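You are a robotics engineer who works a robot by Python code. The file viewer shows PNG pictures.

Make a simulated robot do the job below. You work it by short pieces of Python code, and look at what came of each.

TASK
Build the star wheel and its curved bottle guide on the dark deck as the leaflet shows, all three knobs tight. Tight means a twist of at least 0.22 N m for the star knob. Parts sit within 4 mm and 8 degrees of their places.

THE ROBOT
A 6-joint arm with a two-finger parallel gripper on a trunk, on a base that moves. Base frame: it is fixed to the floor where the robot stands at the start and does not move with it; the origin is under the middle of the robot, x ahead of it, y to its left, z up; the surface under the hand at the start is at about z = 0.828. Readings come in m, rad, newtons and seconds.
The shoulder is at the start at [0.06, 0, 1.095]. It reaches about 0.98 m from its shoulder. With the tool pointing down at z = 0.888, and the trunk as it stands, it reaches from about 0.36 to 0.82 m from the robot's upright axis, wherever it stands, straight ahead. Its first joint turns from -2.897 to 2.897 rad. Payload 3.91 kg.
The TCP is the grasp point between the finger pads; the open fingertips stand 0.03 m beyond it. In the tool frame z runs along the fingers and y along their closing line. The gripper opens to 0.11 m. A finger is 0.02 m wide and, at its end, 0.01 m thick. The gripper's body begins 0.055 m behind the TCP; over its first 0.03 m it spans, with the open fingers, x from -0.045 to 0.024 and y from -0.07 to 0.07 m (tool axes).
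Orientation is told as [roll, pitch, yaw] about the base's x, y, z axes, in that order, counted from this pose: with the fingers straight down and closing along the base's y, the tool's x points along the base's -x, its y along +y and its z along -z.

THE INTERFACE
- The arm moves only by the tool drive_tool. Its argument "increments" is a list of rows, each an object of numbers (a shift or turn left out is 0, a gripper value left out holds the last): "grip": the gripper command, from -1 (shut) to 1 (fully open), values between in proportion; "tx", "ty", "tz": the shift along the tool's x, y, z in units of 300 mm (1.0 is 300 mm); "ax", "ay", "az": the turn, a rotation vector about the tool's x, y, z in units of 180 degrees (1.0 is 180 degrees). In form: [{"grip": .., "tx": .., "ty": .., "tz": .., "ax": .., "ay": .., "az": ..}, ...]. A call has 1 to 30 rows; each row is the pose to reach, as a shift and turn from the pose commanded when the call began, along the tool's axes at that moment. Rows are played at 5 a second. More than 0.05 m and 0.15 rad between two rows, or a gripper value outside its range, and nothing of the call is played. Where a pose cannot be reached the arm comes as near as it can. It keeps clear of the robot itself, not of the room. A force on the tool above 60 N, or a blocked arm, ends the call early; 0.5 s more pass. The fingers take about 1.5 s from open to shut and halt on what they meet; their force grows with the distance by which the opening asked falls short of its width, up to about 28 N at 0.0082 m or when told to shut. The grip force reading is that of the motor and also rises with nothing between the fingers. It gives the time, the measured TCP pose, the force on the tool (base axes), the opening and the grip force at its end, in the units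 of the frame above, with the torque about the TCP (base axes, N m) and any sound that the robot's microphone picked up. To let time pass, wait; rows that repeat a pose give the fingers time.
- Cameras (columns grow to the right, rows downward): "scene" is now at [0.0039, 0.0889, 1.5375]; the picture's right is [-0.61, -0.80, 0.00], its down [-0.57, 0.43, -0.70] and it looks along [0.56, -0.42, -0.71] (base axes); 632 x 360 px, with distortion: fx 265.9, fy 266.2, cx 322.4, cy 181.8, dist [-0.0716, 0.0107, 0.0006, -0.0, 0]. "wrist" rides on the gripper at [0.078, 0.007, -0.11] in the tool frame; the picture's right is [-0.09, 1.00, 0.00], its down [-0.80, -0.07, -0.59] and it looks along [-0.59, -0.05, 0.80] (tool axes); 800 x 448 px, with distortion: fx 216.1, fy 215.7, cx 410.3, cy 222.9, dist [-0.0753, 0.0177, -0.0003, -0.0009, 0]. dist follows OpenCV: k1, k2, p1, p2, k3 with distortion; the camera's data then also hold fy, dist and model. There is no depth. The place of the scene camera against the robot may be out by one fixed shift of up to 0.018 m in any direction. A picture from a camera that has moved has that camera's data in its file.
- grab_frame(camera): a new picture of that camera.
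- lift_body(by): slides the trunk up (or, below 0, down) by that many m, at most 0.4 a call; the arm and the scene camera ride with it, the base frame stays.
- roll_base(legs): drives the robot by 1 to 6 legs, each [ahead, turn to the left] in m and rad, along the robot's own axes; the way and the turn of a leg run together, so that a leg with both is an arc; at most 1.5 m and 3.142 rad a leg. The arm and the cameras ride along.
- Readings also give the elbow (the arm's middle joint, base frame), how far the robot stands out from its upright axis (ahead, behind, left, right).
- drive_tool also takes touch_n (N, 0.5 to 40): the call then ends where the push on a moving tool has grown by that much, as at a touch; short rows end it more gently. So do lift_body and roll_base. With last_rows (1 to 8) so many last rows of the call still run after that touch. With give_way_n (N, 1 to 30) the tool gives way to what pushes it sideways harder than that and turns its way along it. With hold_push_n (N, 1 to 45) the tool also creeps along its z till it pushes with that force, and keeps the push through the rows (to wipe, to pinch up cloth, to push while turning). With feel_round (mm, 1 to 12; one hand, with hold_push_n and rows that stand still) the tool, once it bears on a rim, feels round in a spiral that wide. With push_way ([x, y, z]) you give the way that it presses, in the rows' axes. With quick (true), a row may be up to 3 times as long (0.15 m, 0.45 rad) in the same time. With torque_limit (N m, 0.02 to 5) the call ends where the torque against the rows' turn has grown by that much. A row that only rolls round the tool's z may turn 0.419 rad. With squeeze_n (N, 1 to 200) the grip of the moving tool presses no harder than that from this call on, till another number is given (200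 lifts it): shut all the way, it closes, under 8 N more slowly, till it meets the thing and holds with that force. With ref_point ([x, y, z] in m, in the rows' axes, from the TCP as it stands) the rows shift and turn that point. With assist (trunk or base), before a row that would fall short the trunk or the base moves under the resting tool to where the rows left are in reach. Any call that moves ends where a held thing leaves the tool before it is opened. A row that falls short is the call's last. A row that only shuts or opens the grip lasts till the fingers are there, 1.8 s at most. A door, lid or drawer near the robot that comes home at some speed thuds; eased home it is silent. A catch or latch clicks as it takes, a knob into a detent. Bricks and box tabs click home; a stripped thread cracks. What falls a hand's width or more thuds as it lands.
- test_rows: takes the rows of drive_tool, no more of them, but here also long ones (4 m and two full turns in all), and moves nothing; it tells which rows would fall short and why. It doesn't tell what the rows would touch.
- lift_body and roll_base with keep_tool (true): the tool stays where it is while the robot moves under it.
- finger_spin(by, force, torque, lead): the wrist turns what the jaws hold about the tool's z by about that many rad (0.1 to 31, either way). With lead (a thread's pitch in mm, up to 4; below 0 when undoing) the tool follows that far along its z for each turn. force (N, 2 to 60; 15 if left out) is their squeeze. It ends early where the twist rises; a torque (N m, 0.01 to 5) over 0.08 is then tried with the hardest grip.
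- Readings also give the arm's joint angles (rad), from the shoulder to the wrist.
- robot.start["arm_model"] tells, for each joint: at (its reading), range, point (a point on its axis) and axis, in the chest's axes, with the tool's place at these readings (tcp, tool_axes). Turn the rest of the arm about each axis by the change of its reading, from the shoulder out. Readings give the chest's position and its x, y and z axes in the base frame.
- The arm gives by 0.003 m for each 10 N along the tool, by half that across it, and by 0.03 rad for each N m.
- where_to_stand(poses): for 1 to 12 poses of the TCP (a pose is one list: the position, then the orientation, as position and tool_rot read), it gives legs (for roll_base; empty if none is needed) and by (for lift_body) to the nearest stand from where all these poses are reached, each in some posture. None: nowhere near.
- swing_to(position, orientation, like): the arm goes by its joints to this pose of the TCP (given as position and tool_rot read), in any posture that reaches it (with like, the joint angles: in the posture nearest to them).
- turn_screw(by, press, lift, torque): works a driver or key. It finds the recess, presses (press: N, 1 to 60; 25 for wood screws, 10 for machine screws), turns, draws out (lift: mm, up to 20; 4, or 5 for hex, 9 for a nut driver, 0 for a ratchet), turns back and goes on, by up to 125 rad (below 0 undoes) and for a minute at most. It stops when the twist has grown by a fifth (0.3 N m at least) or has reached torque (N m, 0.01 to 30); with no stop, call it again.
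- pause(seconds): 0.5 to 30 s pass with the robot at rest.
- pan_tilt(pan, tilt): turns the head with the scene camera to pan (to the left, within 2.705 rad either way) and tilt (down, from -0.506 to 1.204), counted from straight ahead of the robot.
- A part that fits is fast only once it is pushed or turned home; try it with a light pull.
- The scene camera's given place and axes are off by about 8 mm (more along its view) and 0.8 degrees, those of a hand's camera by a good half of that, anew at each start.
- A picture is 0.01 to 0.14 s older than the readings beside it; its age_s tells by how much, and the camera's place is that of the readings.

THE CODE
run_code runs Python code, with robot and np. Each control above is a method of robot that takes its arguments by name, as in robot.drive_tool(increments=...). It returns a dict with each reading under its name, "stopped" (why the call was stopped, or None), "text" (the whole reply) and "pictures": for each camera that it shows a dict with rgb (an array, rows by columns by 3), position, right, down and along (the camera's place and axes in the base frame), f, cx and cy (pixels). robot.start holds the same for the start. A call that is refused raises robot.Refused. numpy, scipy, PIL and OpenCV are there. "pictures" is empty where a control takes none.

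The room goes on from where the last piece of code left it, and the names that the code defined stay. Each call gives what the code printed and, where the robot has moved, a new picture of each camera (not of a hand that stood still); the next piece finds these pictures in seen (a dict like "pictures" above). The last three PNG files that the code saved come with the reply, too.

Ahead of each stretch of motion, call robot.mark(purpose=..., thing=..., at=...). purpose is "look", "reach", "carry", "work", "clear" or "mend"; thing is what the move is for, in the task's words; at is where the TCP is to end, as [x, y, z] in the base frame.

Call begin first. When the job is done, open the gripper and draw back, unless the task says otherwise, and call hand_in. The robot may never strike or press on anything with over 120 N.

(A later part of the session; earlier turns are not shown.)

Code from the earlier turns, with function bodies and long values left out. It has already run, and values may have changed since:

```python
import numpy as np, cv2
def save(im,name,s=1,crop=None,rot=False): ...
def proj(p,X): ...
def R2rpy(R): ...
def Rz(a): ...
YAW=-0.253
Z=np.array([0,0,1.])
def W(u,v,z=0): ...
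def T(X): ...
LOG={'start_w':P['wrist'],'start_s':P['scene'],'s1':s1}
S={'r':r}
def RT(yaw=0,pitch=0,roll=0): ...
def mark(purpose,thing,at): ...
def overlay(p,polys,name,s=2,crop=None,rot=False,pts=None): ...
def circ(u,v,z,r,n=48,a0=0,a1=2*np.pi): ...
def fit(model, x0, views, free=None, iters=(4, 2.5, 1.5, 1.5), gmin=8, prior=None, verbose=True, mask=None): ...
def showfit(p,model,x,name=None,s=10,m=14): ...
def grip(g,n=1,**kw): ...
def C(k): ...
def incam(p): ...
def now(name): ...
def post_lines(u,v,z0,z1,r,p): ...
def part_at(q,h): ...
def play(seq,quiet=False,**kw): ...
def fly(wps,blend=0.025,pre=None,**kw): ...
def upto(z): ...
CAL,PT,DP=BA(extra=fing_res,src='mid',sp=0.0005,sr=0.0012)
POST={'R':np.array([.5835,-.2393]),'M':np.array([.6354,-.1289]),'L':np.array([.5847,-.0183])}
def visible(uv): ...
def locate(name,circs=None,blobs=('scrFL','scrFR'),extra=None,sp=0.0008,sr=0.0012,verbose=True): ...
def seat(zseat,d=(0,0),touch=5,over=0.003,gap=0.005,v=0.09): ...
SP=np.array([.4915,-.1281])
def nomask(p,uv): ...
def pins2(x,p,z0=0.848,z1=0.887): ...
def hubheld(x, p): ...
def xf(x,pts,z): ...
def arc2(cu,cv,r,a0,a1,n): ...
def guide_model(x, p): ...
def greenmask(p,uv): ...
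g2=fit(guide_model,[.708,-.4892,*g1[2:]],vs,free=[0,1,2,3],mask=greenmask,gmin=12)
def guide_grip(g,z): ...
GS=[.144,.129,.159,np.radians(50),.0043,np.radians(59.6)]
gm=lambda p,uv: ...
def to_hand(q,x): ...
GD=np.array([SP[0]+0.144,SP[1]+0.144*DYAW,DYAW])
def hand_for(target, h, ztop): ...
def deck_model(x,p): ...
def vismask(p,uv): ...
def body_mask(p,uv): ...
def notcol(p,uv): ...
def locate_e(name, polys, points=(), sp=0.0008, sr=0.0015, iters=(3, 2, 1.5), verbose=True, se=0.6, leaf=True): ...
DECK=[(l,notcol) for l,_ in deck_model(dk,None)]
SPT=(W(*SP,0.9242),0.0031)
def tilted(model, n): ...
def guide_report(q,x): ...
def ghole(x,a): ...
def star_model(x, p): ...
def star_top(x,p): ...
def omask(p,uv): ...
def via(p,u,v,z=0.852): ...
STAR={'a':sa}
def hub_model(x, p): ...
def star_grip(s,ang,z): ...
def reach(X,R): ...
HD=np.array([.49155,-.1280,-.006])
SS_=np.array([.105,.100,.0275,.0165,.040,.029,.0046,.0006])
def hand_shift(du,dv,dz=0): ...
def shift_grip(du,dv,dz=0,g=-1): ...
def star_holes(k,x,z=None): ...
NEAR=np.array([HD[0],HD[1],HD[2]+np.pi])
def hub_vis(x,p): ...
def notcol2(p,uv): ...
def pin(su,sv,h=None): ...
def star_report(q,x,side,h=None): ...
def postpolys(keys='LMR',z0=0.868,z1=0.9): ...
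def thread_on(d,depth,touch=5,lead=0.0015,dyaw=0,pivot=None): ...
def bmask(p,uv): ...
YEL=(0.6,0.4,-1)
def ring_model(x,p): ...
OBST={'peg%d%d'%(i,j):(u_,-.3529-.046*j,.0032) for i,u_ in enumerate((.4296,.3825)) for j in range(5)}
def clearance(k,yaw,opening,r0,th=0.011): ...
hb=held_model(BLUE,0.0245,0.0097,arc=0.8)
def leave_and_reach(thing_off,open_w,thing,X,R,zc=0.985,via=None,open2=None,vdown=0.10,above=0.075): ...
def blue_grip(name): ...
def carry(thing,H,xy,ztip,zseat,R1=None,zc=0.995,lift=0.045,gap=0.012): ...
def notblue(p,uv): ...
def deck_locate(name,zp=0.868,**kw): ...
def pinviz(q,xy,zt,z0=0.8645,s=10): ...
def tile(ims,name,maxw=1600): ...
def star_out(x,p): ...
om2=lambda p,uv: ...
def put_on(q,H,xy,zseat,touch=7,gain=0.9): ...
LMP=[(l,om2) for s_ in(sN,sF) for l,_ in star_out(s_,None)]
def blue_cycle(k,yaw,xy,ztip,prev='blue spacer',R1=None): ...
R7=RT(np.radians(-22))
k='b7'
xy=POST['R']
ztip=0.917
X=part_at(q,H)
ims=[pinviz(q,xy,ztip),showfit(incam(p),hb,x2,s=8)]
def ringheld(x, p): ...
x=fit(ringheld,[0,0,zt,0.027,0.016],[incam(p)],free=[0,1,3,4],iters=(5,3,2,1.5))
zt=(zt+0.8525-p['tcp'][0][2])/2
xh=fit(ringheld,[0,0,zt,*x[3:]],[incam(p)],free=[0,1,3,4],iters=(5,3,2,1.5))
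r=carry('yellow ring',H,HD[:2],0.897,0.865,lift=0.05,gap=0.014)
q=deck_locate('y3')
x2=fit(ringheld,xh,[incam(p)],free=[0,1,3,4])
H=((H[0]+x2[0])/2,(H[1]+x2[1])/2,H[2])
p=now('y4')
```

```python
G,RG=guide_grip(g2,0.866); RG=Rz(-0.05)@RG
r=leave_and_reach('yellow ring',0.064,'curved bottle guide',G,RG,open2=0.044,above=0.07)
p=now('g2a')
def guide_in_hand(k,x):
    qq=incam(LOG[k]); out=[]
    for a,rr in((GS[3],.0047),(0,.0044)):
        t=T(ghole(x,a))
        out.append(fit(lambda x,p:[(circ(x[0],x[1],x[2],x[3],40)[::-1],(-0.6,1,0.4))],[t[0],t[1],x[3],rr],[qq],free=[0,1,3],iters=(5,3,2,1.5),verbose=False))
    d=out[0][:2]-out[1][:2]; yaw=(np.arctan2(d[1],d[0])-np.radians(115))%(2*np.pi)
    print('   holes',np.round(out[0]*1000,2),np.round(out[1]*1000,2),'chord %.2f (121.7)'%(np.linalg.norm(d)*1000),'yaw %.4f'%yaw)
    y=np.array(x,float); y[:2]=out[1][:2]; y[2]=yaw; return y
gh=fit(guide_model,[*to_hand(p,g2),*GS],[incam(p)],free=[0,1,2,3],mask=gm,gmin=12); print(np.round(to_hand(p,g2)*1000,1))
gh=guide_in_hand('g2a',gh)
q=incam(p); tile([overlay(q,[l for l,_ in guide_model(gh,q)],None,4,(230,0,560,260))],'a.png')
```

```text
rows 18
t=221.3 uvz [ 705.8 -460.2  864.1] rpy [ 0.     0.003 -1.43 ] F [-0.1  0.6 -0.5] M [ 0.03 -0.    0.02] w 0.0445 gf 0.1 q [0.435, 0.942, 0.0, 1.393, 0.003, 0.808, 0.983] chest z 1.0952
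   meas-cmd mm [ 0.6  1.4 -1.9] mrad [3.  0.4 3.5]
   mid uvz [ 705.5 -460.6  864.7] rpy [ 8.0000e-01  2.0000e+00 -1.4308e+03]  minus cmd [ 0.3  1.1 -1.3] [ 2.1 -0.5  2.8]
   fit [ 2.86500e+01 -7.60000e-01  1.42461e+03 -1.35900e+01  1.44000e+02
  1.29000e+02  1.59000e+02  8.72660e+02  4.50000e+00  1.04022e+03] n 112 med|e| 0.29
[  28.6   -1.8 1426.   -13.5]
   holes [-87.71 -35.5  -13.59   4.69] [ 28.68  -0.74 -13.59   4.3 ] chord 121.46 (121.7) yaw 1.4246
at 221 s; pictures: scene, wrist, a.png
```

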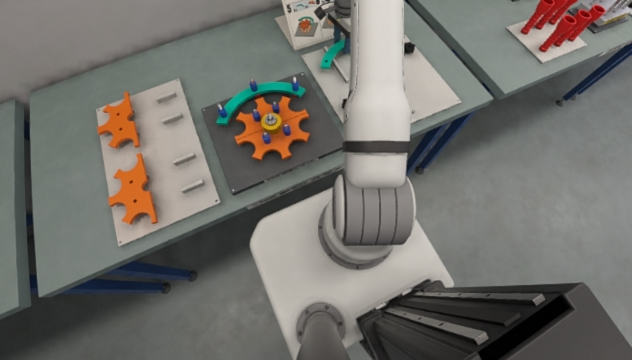

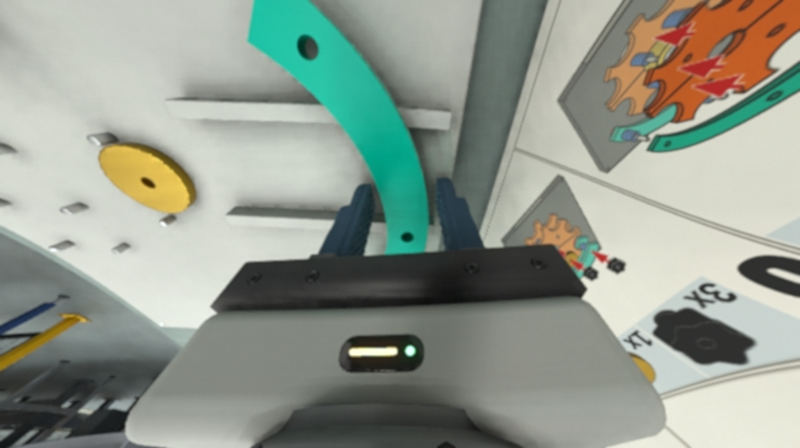

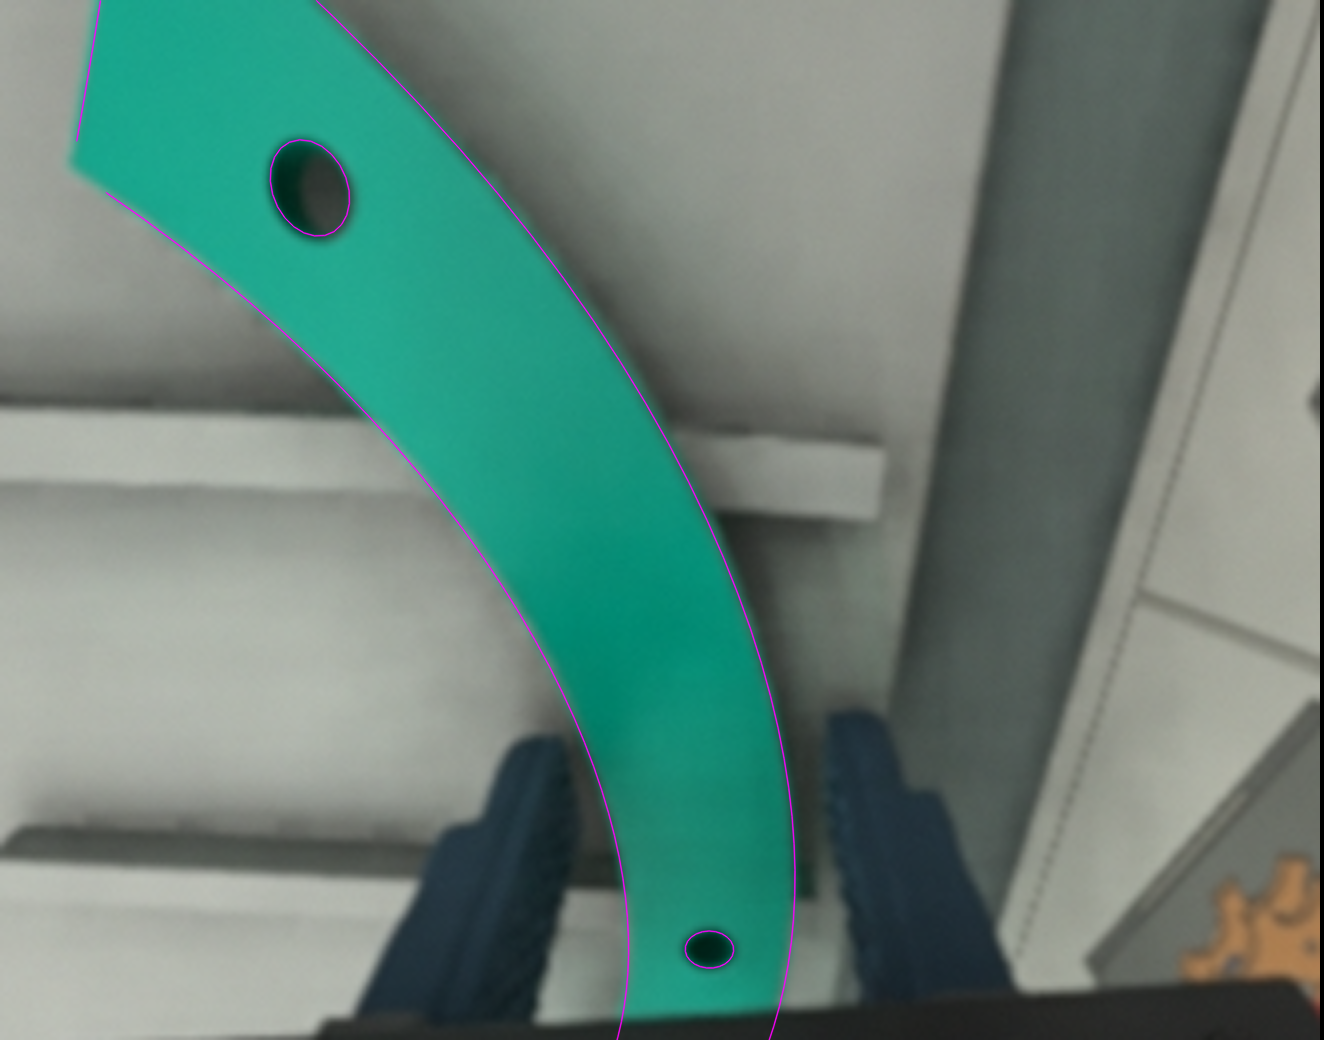

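```python
r=grip(-1)
p=now('g2b'); gh[3]=-0.0137
gh=guide_in_hand('g2b',gh); gh_b=gh.copy()
assert r['finger_force']>20 and 0.026<r['width']<0.031
goal,R1=hand_for(GD,gh,0.941); goal=goal+W(0.0002,0,0); print(T(goal))
Rc=S['cmd'][1]
mark('carry','curved bottle guide',hand_for(GD,gh,0.8995)[0])
r=fly([(upto(0.89),Rc,0.08),(upto(0.985)+W(-0.01,0,0),Rc),(goal+0.04*Z,R1,0.2),(goal,R1,0.06)])
LMC=dict(wash=.0044)
p=now('g2c'); gh=guide_in_hand('g2c',gh)
def notgreen(p,uv):
    if '_g' not in p:
        im=p['rgb'].astype(np.float32); g=((im[...,1]-im[...,0])>35).astype(np.uint8); p['_g']=cv2.dilate(g,np.ones((7,7),np.uint8))
    uu=np.nan_to_num(np.clip(uv,-1e4,1e4)); u=np.clip(np.round(uu).astype(int),0,[799,447]); return (p['_g'][u[:,1],u[:,0]]==0)
def deck_locate2(name,star=True,hubpins=True,zp=0.891,extra=[],mk=None):
    p=C(name); m0=mk or (lambda p,uv:np.ones(len(uv),bool)); mm=lambda p,uv: notblue(p,uv)&m0(p,uv)
    polys=[(l,lambda p,uv:notcol(p,uv)&m0(p,uv)) for l,_ in DECK]+extra
    if hubpins:
        polys+=[(l,mm) for su in(1,-1) for sv in(1,-1) for l in post_lines(*pin(su,sv),zp,0.902,0.0039,p)]
        polys+=[(circ(*pin(su,sv),0.9045,0.0032,14),mm) for su in(1,-1) for sv in(1,-1)]
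        polys+=[(circ(*HD[:2],0.8971,0.015,40),mm)]
    if star: polys+=[(l,lambda p,uv:om2(p,uv)&m0(p,uv)) for l,_ in LMP]
    q=locate_e(name,polys,[SPT]+[(PT[k],rr) for k,rr in LMC.items()],verbose=False)
    print('   located',np.round(T(q['tcp'][0])*1000,1),'rpy',np.round(R2rpy(Rz(-YAW)@q['tcp'][1])*1000,1)); return q
guide_report(p,np.r_[gh,0,0])
q=deck_locate2('g2c',mk=notgreen); out,dy=guide_report(q,np.r_[gh,0,0])
tile([overlay(q,[l for l,_ in LMP]+[l for l,_ in DECK]+[circ(*pin(su,sv),0.9045,0.0032,14) for su in(1,-1) for sv in(1,-1)]+[circ(*POST['L'],0.917,0.0032,14)],None,3.5,(80,0,500,270))],'a.png')
```

```text
t=222.0 uvz [ 706.1 -460.3  864.4] rpy [ 0.     0.003 -1.43 ] F [-0.2  0.9  0. ] M [-0.02 -0.01  0.02] w 0.0293 gf 27.9 q [0.435, 0.942, 0.0, 1.391, 0.003, 0.81, 0.983] chest z 1.0951
   >> mean force: [-0.28, 0.1, 0.16]
   meas-cmd mm [ 0.9  1.3 -1.6] mrad [3.  0.4 3.5]
   mid uvz [ 705.9 -460.7  865. ] rpy [ 7.0000e-01  2.1000e+00 -1.4309e+03]  minus cmd [ 0.7  0.9 -1. ] [ 2.2 -0.4  2.6]
   holes [-87.78 -35.42 -13.7    4.7 ] [ 28.51  -0.39 -13.7    4.27] chord 121.46 (121.7) yaw 1.4270
[ 0.63213446 -0.10048467  0.9547    ]
   rows 18
t=226.0 uvz [632.5 -99.6 954.5] rpy [-0.     0.005 -1.43 ] F [ 0.5  0.3 -0.2] M [-0.01 -0.   -0.01] w 0.0293 gf 27.4 q [-0.178, 0.548, 0.0, 1.885, 0.005, 0.709, 1.593] chest z 1.0951
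   meas-cmd mm [ 0.3  0.9 -0.2] mrad [5.  0.7 1.7]
   mid uvz [ 632.1 -100.5  954.4] rpy [ 5.0000e-01  4.1000e+00 -1.4305e+03]  minus cmd [-0.  -0.  -0.3] [4.1 0.  1.2]
   holes [-87.77 -35.35 -13.7    4.72] [ 28.65  -0.39 -13.7    4.16] chord 121.55 (121.7) yaw 1.4262
   hole L [584.8 -18.3 931. ] to go [-0.1  0. ]
   hole M [ 635.7 -128.8  930.5] to go [-0.3 -0.1]
   hole R [ 583.8 -238.9  930.1] to go [-0.3 -0.4]
   yaw to go -0.0011
   located [ 632.1 -101.1  954.6] rpy [ 3.0000e-01  4.5000e+00 -1.4352e+03]
   hole L [585.2 -18.7 931.3] to go [-0.5  0.4]
   hole M [ 635.6 -129.5  930.8] to go [-0.2  0.6]
   hole R [ 583.2 -239.3  930.3] to go [ 0.3 -0. ]
   yaw to go 0.0036
at 226 s; pictures: scene, wrist, a.png
```

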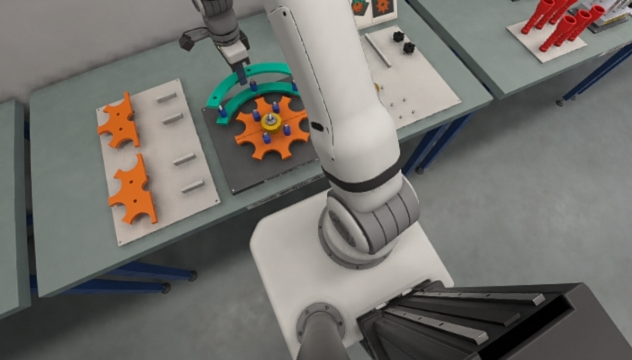

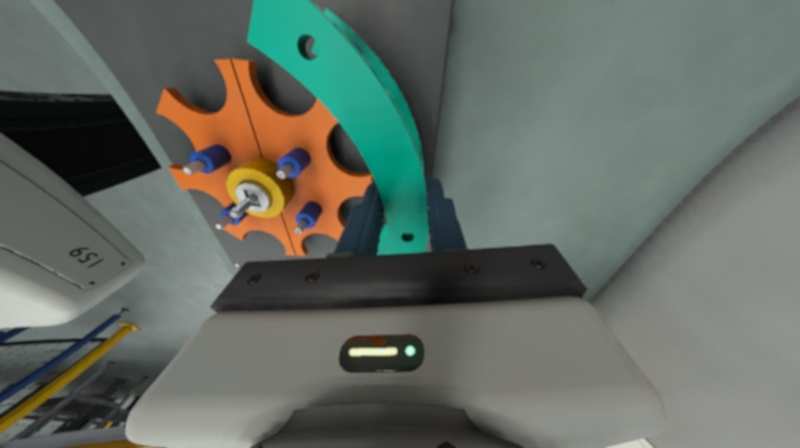

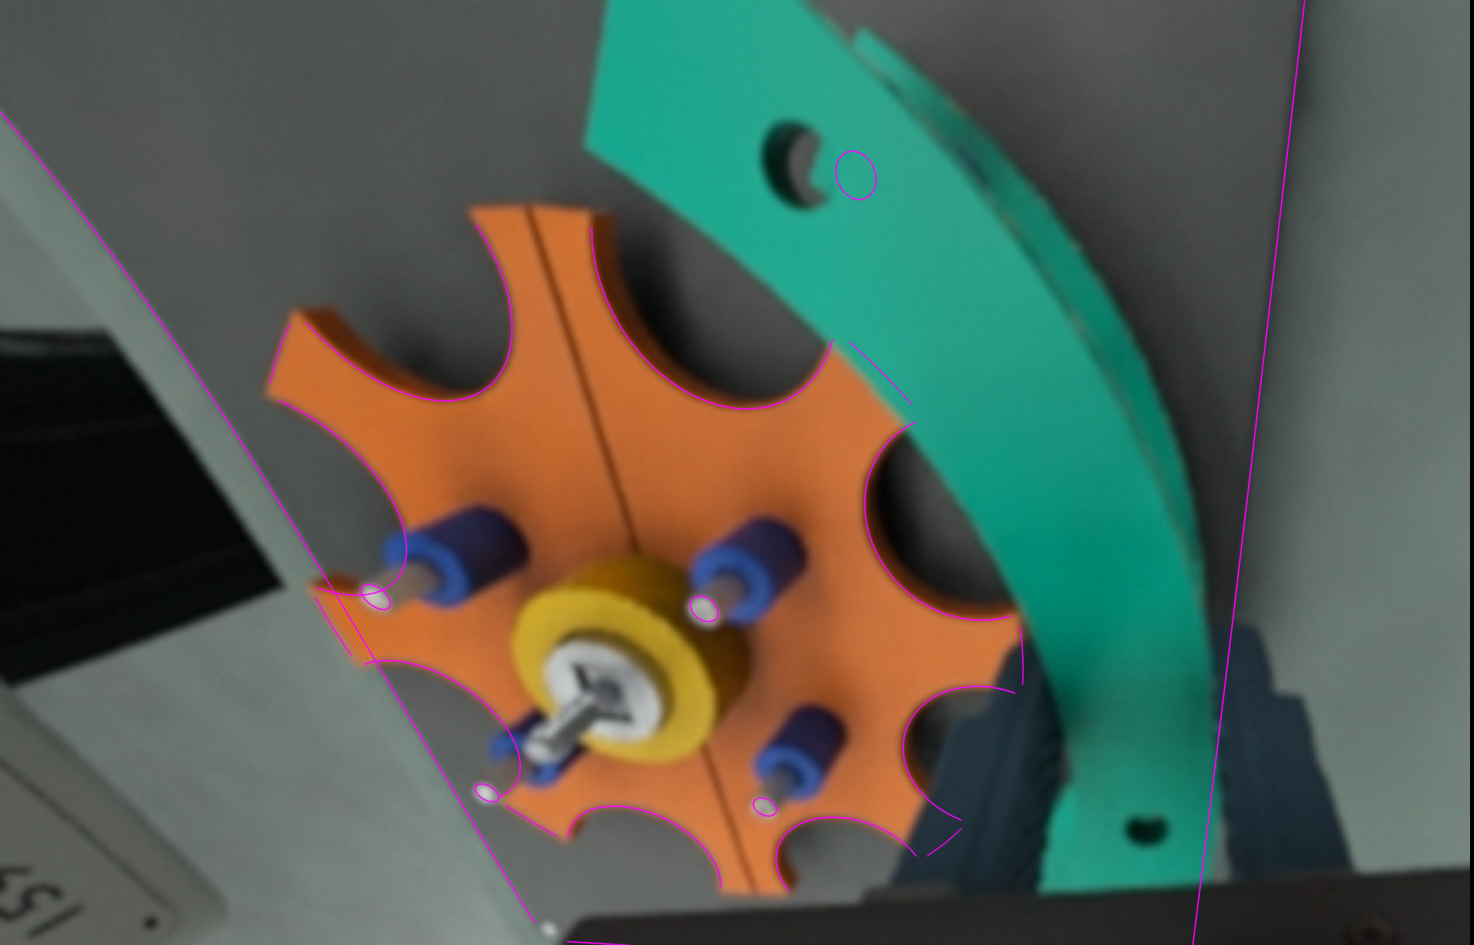

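```python
r=thread_on((-0.0002,0.0001),0.9308-0.8895+0.0035,touch=7,lead=0.004,dyaw=0.001,pivot=POST['M'])
print('bottom z',r['position'][2]+gh[3]-0.010)
p=now('g2d'); guide_in_hand('g2d',gh)
save(p['rgb'],'a.png',4,(200,0,560,260))
```

```text
t=228.7 uvz [ 631.7 -100.1  913.6] rpy [-0.     0.005 -1.43 ] F [ 1.1 -0.5 -1.2] M [-0.02 -0.01 -0.02] w 0.0293 gf 28.2 q [-0.178, 0.623, 0.0, 1.897, 0.005, 0.621, 1.593] chest z 1.0951
   >> stopped in row 10: the force on the tool changed by as much as was asked; the commanded pose now lies on the row's line, as far along as the tool got
   meas-cmd mm [-0.2  0.3  0.1] mrad [5.  0.7 0.7]
bottom z 0.8898999999999999
   mid uvz [ 632.7 -100.6  913.4] rpy [ 3.000e-01  3.300e+00 -1.431e+03]  minus cmd [ 0.8 -0.2 -0.2] [ 3.3  0.1 -0.2]
   holes [-87.7  -35.57 -13.7    5.11] [ 28.85  -0.42 -13.7    4.94] chord 121.73 (121.7) yaw 1.4274
at 229 s; pictures: scene, wrist, a.png
```

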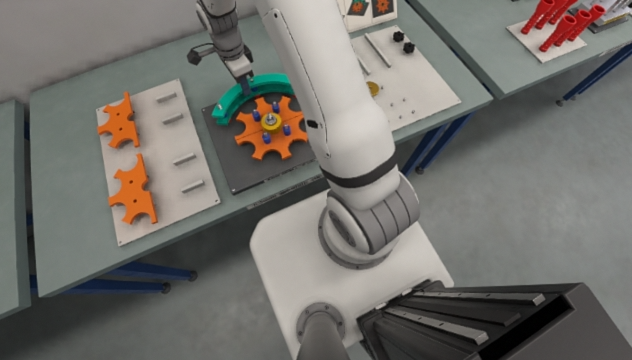

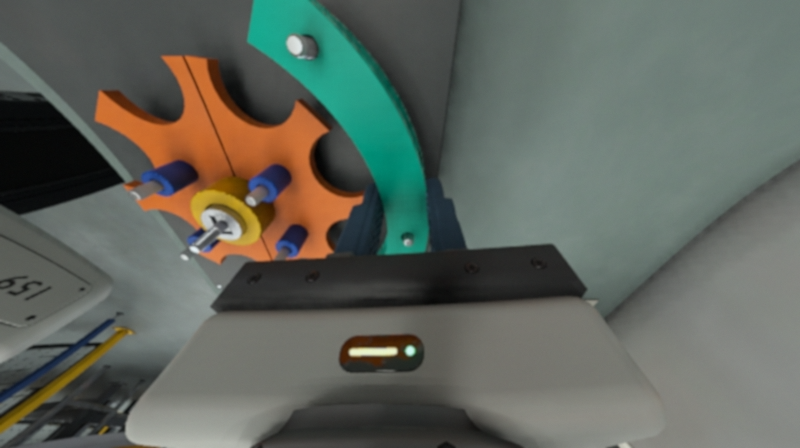

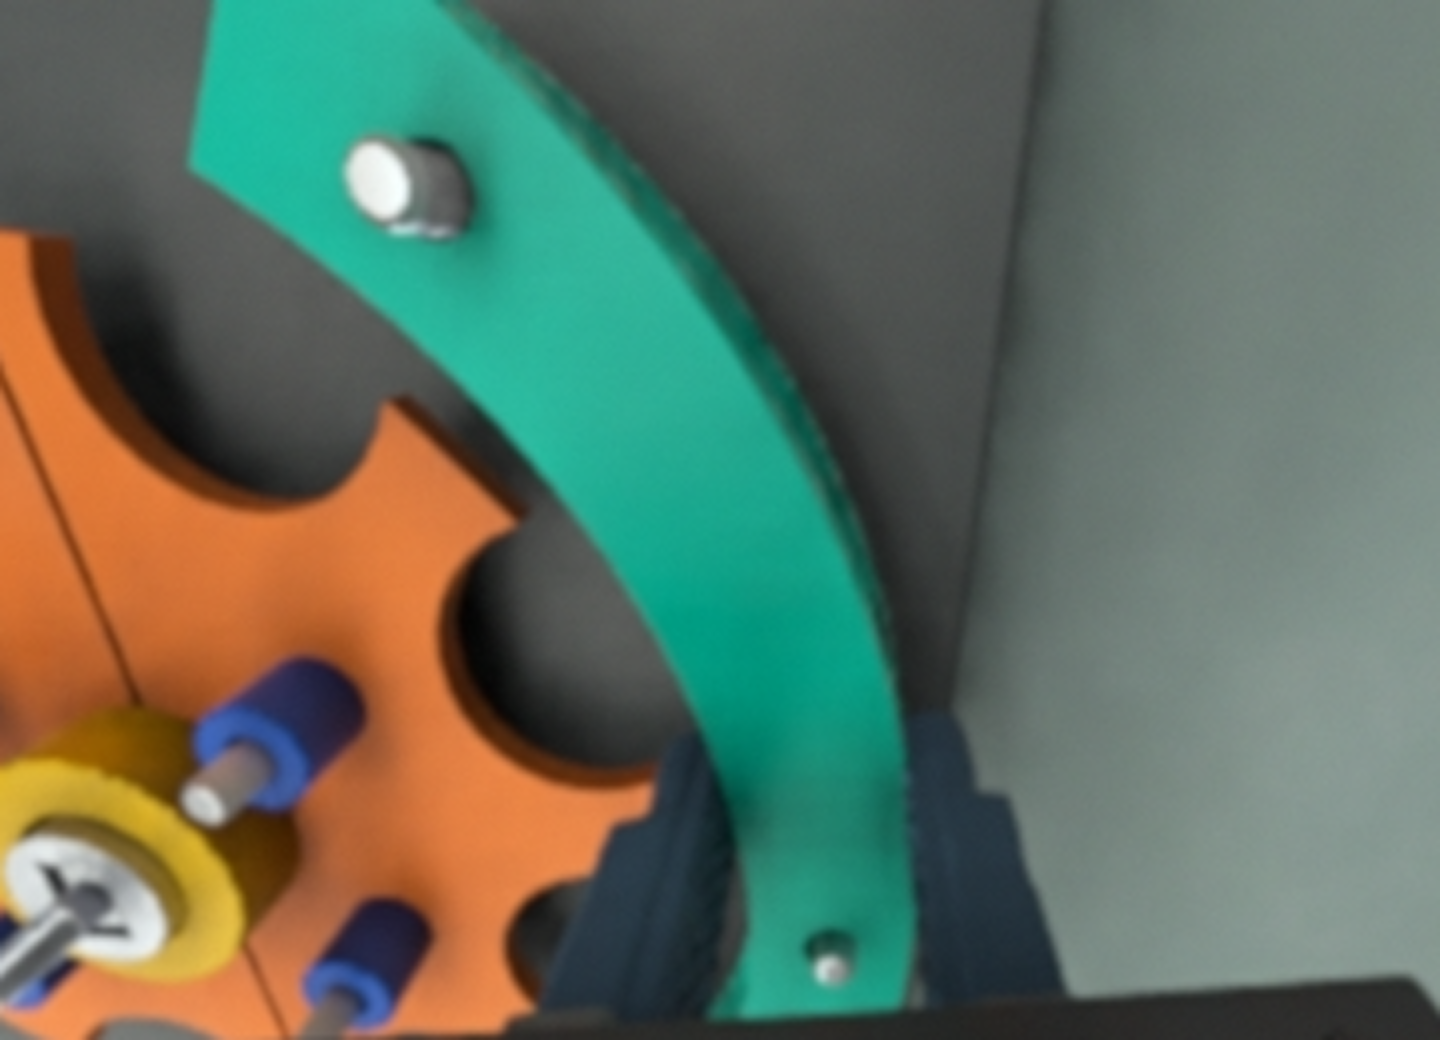

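```python
vs=[C(k) for k in('sa1','sc1','sc3','b13','b43','b44','y3','start_w')]
for k in 'bd':
    x=np.r_[STAR[k][:4],SS_]; x[3]=0.8555
    STAR[k]=fit(star_top,x,vs,free=[0,1,2,3],mask=omask,gmin=12,iters=(4,3,2,1.5))
G,RG=star_grip(STAR['b'],-np.pi/4,0.8725)
r=leave_and_reach('curved bottle guide',0.041,'star wheel half',G,RG,via=[(W(0.55,0.22,0.975),RT(0.45))],above=0.06)
p=now('sb1')
sh=fit(star_top,[*to_hand(p,STAR['b']),*SS_],[incam(p)],free=[0,1,2,3],mask=omask,gmin=12,iters=(6,4,2.5,1.5)); print(np.round(to_hand(p,STAR['b'])*1000,1))
q=incam(p); tile([overlay(q,[l for l,_ in star_model(sh,q)],None,2,(0,0,800,300))],'a.png')
```

```text
fit [4.74840e+02 2.32330e+02 1.57737e+03 8.55540e+02 1.05000e+02 1.00000e+02
 2.75000e+01 1.65000e+01 4.00000e+01 2.90000e+01 4.60000e+00 6.00000e-01] n 656 med|e| 0.48
   fit [7.11710e+02 2.28560e+02 1.56257e+03 8.57720e+02 1.05000e+02 1.00000e+02
 2.75000e+01 1.65000e+01 4.00000e+01 2.90000e+01 4.60000e+00 6.00000e-01] n 1200 med|e| 0.33
   rows 24
t=234.4 uvz [537.8 298.7 873.5] rpy [ 0.001 -0.004  0.796] F [-0.2  0.1  0.5] M [-0.01 -0.01 -0.02] w 0.0414 gf 0.1 q [-0.88, 0.916, 0.0, 1.422, 0.0, 0.801, 0.072] chest z 1.0952
   meas-cmd mm [-1.9  0.6  1. ] mrad [ 3.6 -2.1  4. ]
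   mid uvz [537.1 298.4 872.8] rpy [-1.000e-01 -3.400e+00  7.962e+02]  minus cmd [-2.6  0.3  0.3] [ 2.4 -2.5  4.2]
   fit [-9.1420e+01 -8.4000e-01  7.6868e+02 -1.7290e+01  1.0500e+02  1.0000e+02
  2.7500e+01  1.6500e+01  4.0000e+01  2.9000e+01  4.6000e+00  6.0000e-01] n 183 med|e| 0.16
[-90.9  -1.7 781.2 -16.9]
at 234 s; pictures: scene, wrist, a.png
```

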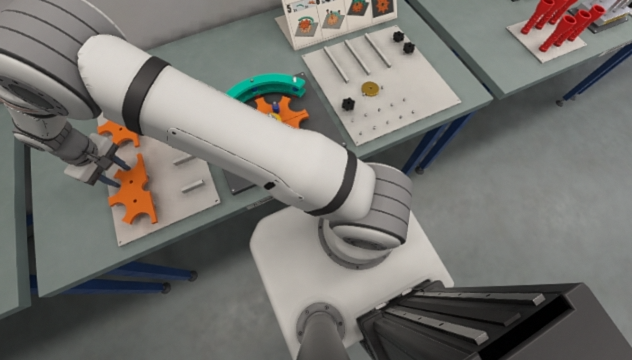

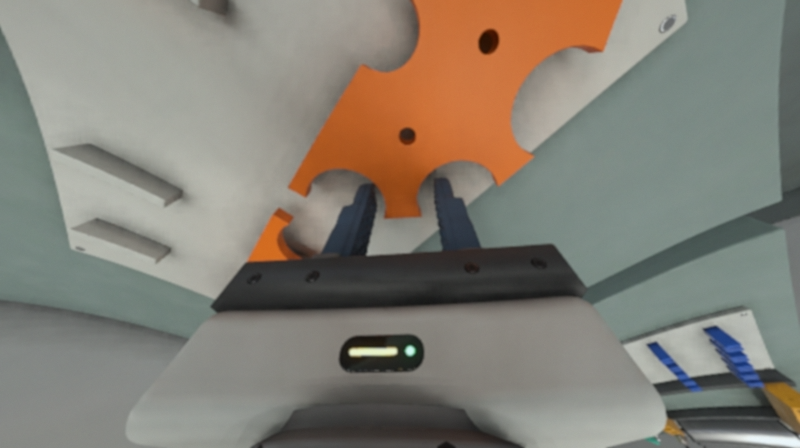

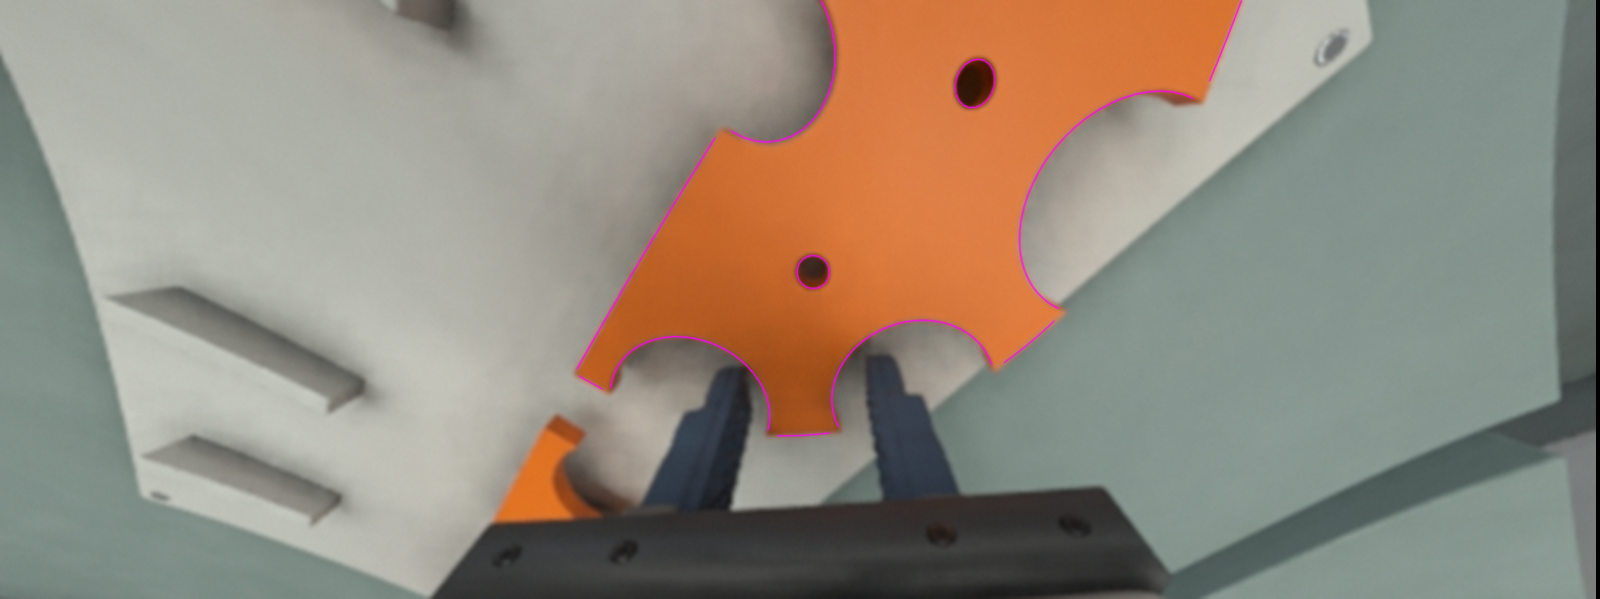

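```python
def star_close(sh,ang):
    a=sh[2]+ang; t=sh[:2]+0.0928*np.array([np.cos(a),np.sin(a)]); dz=sh[3]+0.015
    print('   tooth at',np.round(t*1000,1),'turn %.3f'%a,'dz %.1f'%(dz*1000))
    c=hand_shift(t[0]*0.9,t[1]*0.9,dz*0.9 if abs(dz)>0.0015 else 0); R=Rz(a*0.9)@S['cmd'][1]
    if np.linalg.norm(t)<0.0012 and abs(a)<0.01 and abs(dz)<0.002: return grip(-1)
    return play([(c,R,None),(c,R,-1)])
r=star_close(sh,-np.pi/4)
p=now('sb2')
sh=fit(star_top,[-.093,0,np.pi/4,-.015,*SS_],[incam(p)],free=[0,1,2,3],mask=omask,gmin=12,iters=(6,4,2.5,1.5)); sh_b=sh.copy(); hb0=star_holes('sb2',sh)
assert r['finger_force']>20 and 0.022<r['width']<0.029
goal,R1=hand_for(NEAR,sh,0.928); goal=goal+W(0.0007,0.0003,0); print(T(goal))
Rc=S['cmd'][1]
mark('carry','star wheel half',hand_for(NEAR,sh,0.8995)[0])
r=fly([(upto(0.895),Rc,0.08),(upto(0.988),Rc),(goal+0.045*Z,R1,0.2),(goal,R1,0.06)])
p=now('sb3')
def star_from_holes(k,x):
    o=star_holes(k,x); d=o[0][:2]-o[1][:2]; m=(o[0][:2]+o[1][:2])/2; y=x.copy()
    y[:2]=m-0.040*np.array([np.cos(x[2]),np.sin(x[2])]); return y
sh=star_from_holes('sb3',sh_b); print(np.round(sh[:4]*1000,1))
star_report(p,sh,-1)
def held_mask(x):
    def mk(p,uv):
        if '_h' not in p:
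            qq=incam(p); m=np.zeros(p['rgb'].shape[:2],np.uint8)
            for z in(x[3],x[3]-0.010):
                pts=np.concatenate([arc2(0,0,0.106,-np.pi/2,np.pi/2,40),np.linspace([0,.106],[0,.017],12),arc2(0,0,0.016,np.pi/2,-np.pi/2,12),np.linspace([0,-.017],[0,-.106],12)])
                cv2.fillPoly(m,[np.clip(proj(qq,xf(x,pts,z)),-3000,3000).astype(np.int32)],1)
            p['_h']=cv2.dilate(m,np.ones((5,5),np.uint8))
        uu=np.nan_to_num(np.clip(uv,-1e4,1e4)); u=np.clip(np.round(uu).astype(int),0,[799,447]); return p['_h'][u[:,1],u[:,0]]==0
    return mk
q=deck_locate2('sb3',mk=held_mask(sh),extra=[(l,notgreen) for k in 'LR' for l in post_lines(*POST[k],0.903,0.914,0.0039,p)]); star_report(q,sh,-1)
tile([overlay(q,[circ(*pin(su,sv),0.9045,0.0032,14) for su in(1,-1) for sv in(1,-1)]+[circ(*HD[:2],0.8971,0.015,40),circ(*SP,.9242,.0031)]+[l for l,_ in LMP],None,5,(230,0,540,170))],'a.png')
```

```text
tooth at [ 1.4 -2.4] turn -0.017 dz -2.3
t=235.3 uvz [539.9 297.3 872.2] rpy [ 0.    -0.004  0.779] F [ 0.7 -0.6  0.9] M [ 0.   -0.08 -0.03] w 0.0268 gf 28.0 q [-0.876, 0.922, 0.0, 1.419, 0.0, 0.799, 0.086] chest z 1.0951
   meas-cmd mm [-2.3 -0.2  1.8] mrad [ 2.8 -2.8  2.1]
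   mid uvz [539.5 297.5 870.8] rpy [-1.000e-01 -3.600e+00  7.789e+02]  minus cmd [-2.6  0.   0.4] [ 2.5 -2.6  2. ]
   fit [-9.3150e+01  3.0000e-02  7.8474e+02 -1.5260e+01  1.0500e+02  1.0000e+02
  2.7500e+01  1.6500e+01  4.0000e+01  2.9000e+01  4.6000e+00  6.0000e-01] n 170 med|e| 0.16
   holes [-85.35  48.87 -15.26   4.68] [-44.37   7.66 -15.26   4.58] dist 58.11 yaw 0.7826
[ 0.42675765 -0.06146486  0.94325641]
   rows 23
t=240.3 uvz [425.7 -61.6 943.1] rpy [0.003 0.    2.354] F [ 0.4  0.3 -0.7] M [ 0.09  0.02 -0.01] w 0.0266 gf 28.0 q [-0.405, 0.257, 0.0, 2.468, -0.002, 0.419, -1.958] chest z 1.0951
   meas-cmd mm [-1.1 -0.1 -0.2] mrad [-2.1  2.1  3.1]
   mid uvz [425.6 -62.1 943.3] rpy [ 3.7000e+00 -8.0000e-01  2.3535e+03]  minus cmd [-1.2 -0.6  0. ] [-2.1  3.2  2.7]
   holes [-85.3   48.73 -15.26   4.77] [-44.3    7.8  -15.26   4.59] dist 57.94 yaw 0.7863
[-93.1   0.  784.7 -15.3]
   hole 1 [ 451.  -157.   918.1] to go [0.3 0.3]
   hole -1 [451.2 -99.  918. ] to go [0.5 0.3]
   yaw to go -0.0027
   located [425.8 -61.7 943.2] rpy [-1.000e-01  7.000e-01  2.347e+03]
   hole 1 [ 450.7 -156.8  918. ] to go [0.6 0. ]
   hole -1 [451.3 -98.8 918. ] to go [0.4 0. ]
   yaw to go 0.0038
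at 240 s; pictures: scene, wrist, a.png
```

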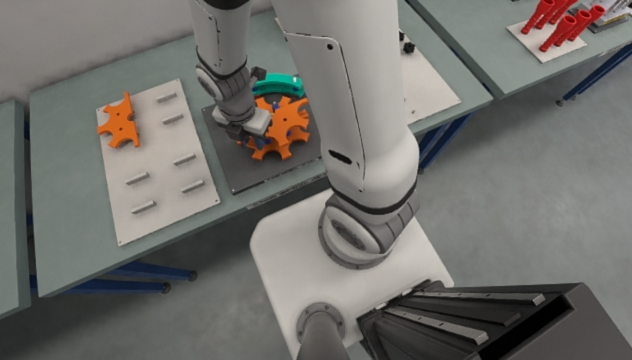

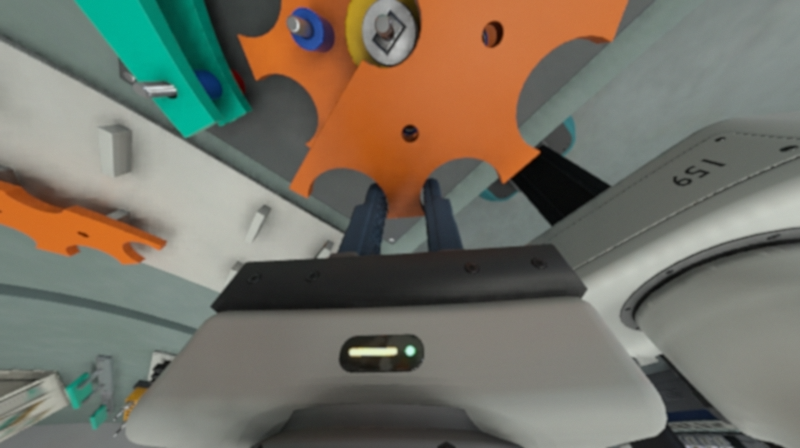

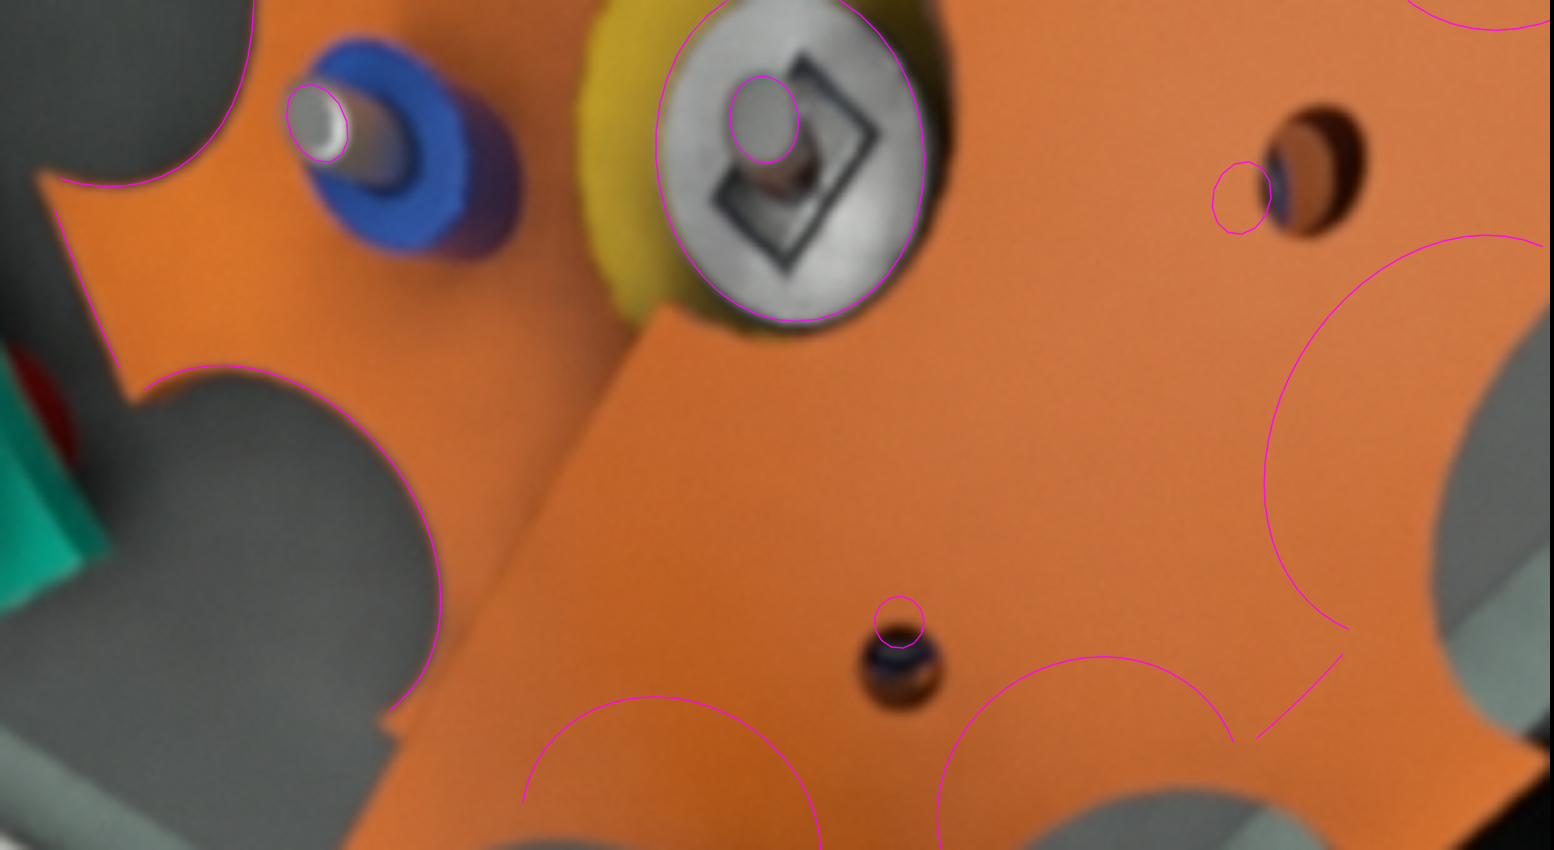

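```python
r=thread_on((0.0001,0.00015),0.918-0.8897+0.003,touch=6,lead=0.003)
print('bottom z',r['position'][2]+sh[3]-0.010)
p=now('sb4'); star_report(p,sh,-1)
q=deck_locate2('sb4',mk=held_mask(sh),extra=[(l,notgreen) for k in 'LR' for l in post_lines(*POST[k],0.903,0.914,0.0039,p)]); star_report(q,sh,-1)
save(p['rgb'],'a.png',5,(250,0,540,200))
```

```text
t=242.4 uvz [426.3 -62.1 914.9] rpy [2.000e-03 0.000e+00 2.354e+00] F [-0.3 -0.1 -1.6] M [ 0.05  0.03 -0.03] w 0.0266 gf 28.0 q [-0.405, 0.34, 0.0, 2.477, -0.002, 0.326, -1.958] chest z 1.0951
   >> stopped in row 7: the force on the tool changed by as much as was asked; the commanded pose now lies on the row's line, as far along as the tool got
   meas-cmd mm [-0.6 -0.8  0.1] mrad [-1.4  1.4  3.1]
bottom z 0.8896435936700939
   mid uvz [425.8 -61.9 914.9] rpy [ 1.5000e+00 -6.0000e-01  2.3543e+03]  minus cmd [-1.  -0.6  0.1] [-0.6  1.5  3.5]
   hole 1 [ 451.4 -156.8  889.6] to go [-0.1  0. ]
   hole -1 [451.6 -98.8 889.6] to go [0.1 0. ]
   yaw to go -0.0035
   located [426.4 -62.2 915.2] rpy [   0.    -2.7 2349.2]
   hole 1 [ 451.5 -157.2  889.7] to go [-0.1  0.4]
   hole -1 [451.9 -99.2 889.9] to go [-0.2  0.4]
   yaw to go 0.0017
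at 242 s; pictures: scene, wrist, a.png
```

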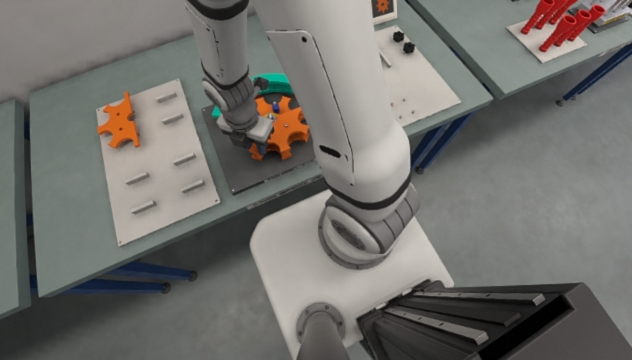

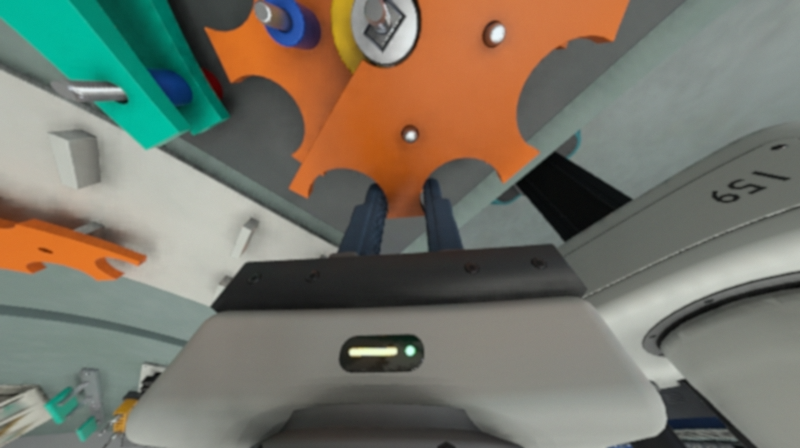

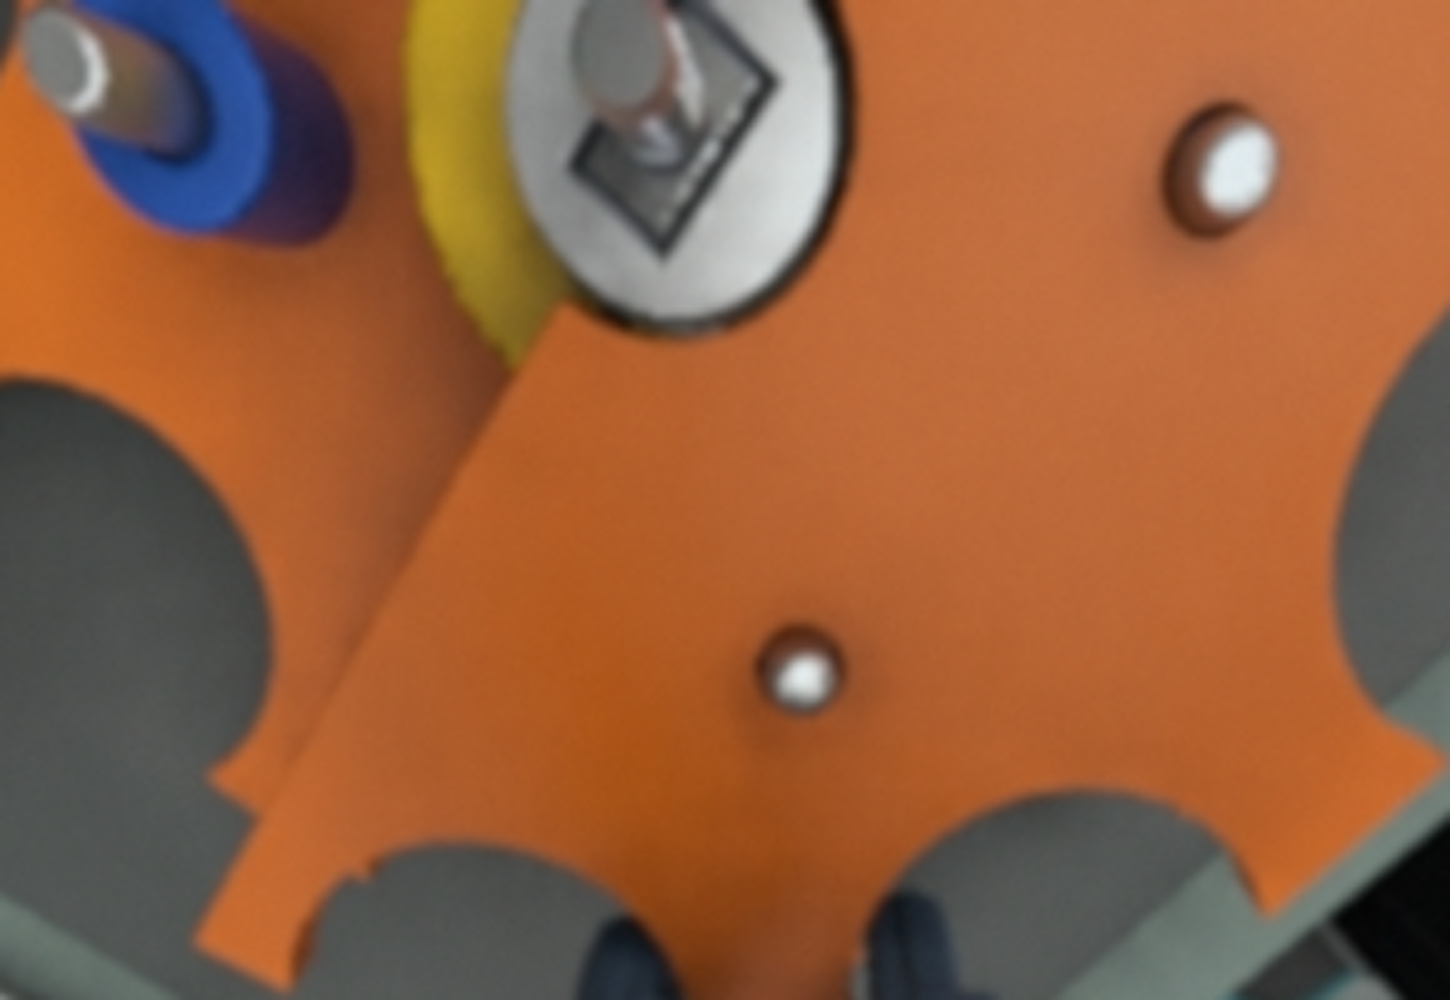

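```python
STAR['d'][:4]=[.7125,.2293,np.pi/2-.007,.8555]
G,RG=star_grip(STAR['d'],np.pi/4,0.872)
r=leave_and_reach('star wheel half',0.041,'star wheel half',G,RG,via=[],above=0.085)
p=now('sd1')
sh=fit(star_top,[*to_hand(p,STAR['d']),*SS_],[incam(p)],free=[0,1,2,3],mask=omask,gmin=12,iters=(6,4,2.5,1.5)); print(np.round(to_hand(p,STAR['d'])*1000,1))
q=incam(p); tile([overlay(q,[l for l,_ in star_model(sh,q)],None,2,(0,0,800,300))],'a.png')
```

```text
rows 17
t=246.9 uvz [647.2 296.5 872.5] rpy [0.003 0.    2.354] F [-0.9 -0.1 -0.4] M [ 0.02 -0.    0.  ] w 0.0412 gf 0.0 q [-0.761, 1.101, 0.0, 1.03, 0.0, 1.014, -1.606] chest z 1.0951
   meas-cmd mm [-0.4  1.4  0.5] mrad [-2.1  2.1  4.8]
   mid uvz [646.6 295.4 871.8] rpy [ 2.0000e+00 -8.0000e-01  2.3537e+03]  minus cmd [-1.1  0.3 -0.2] [-0.8  2.   4.5]
   fit [-9.4080e+01 -2.6000e+00 -7.8576e+02 -1.6090e+01  1.0500e+02  1.0000e+02
  2.7500e+01  1.6500e+01  4.0000e+01  2.9000e+01  4.6000e+00  6.0000e-01] n 173 med|e| 0.19
[-9.340e+01 -2.000e-01 -7.899e+02 -1.630e+01]
at 247 s; pictures: scene, wrist, a.png
```

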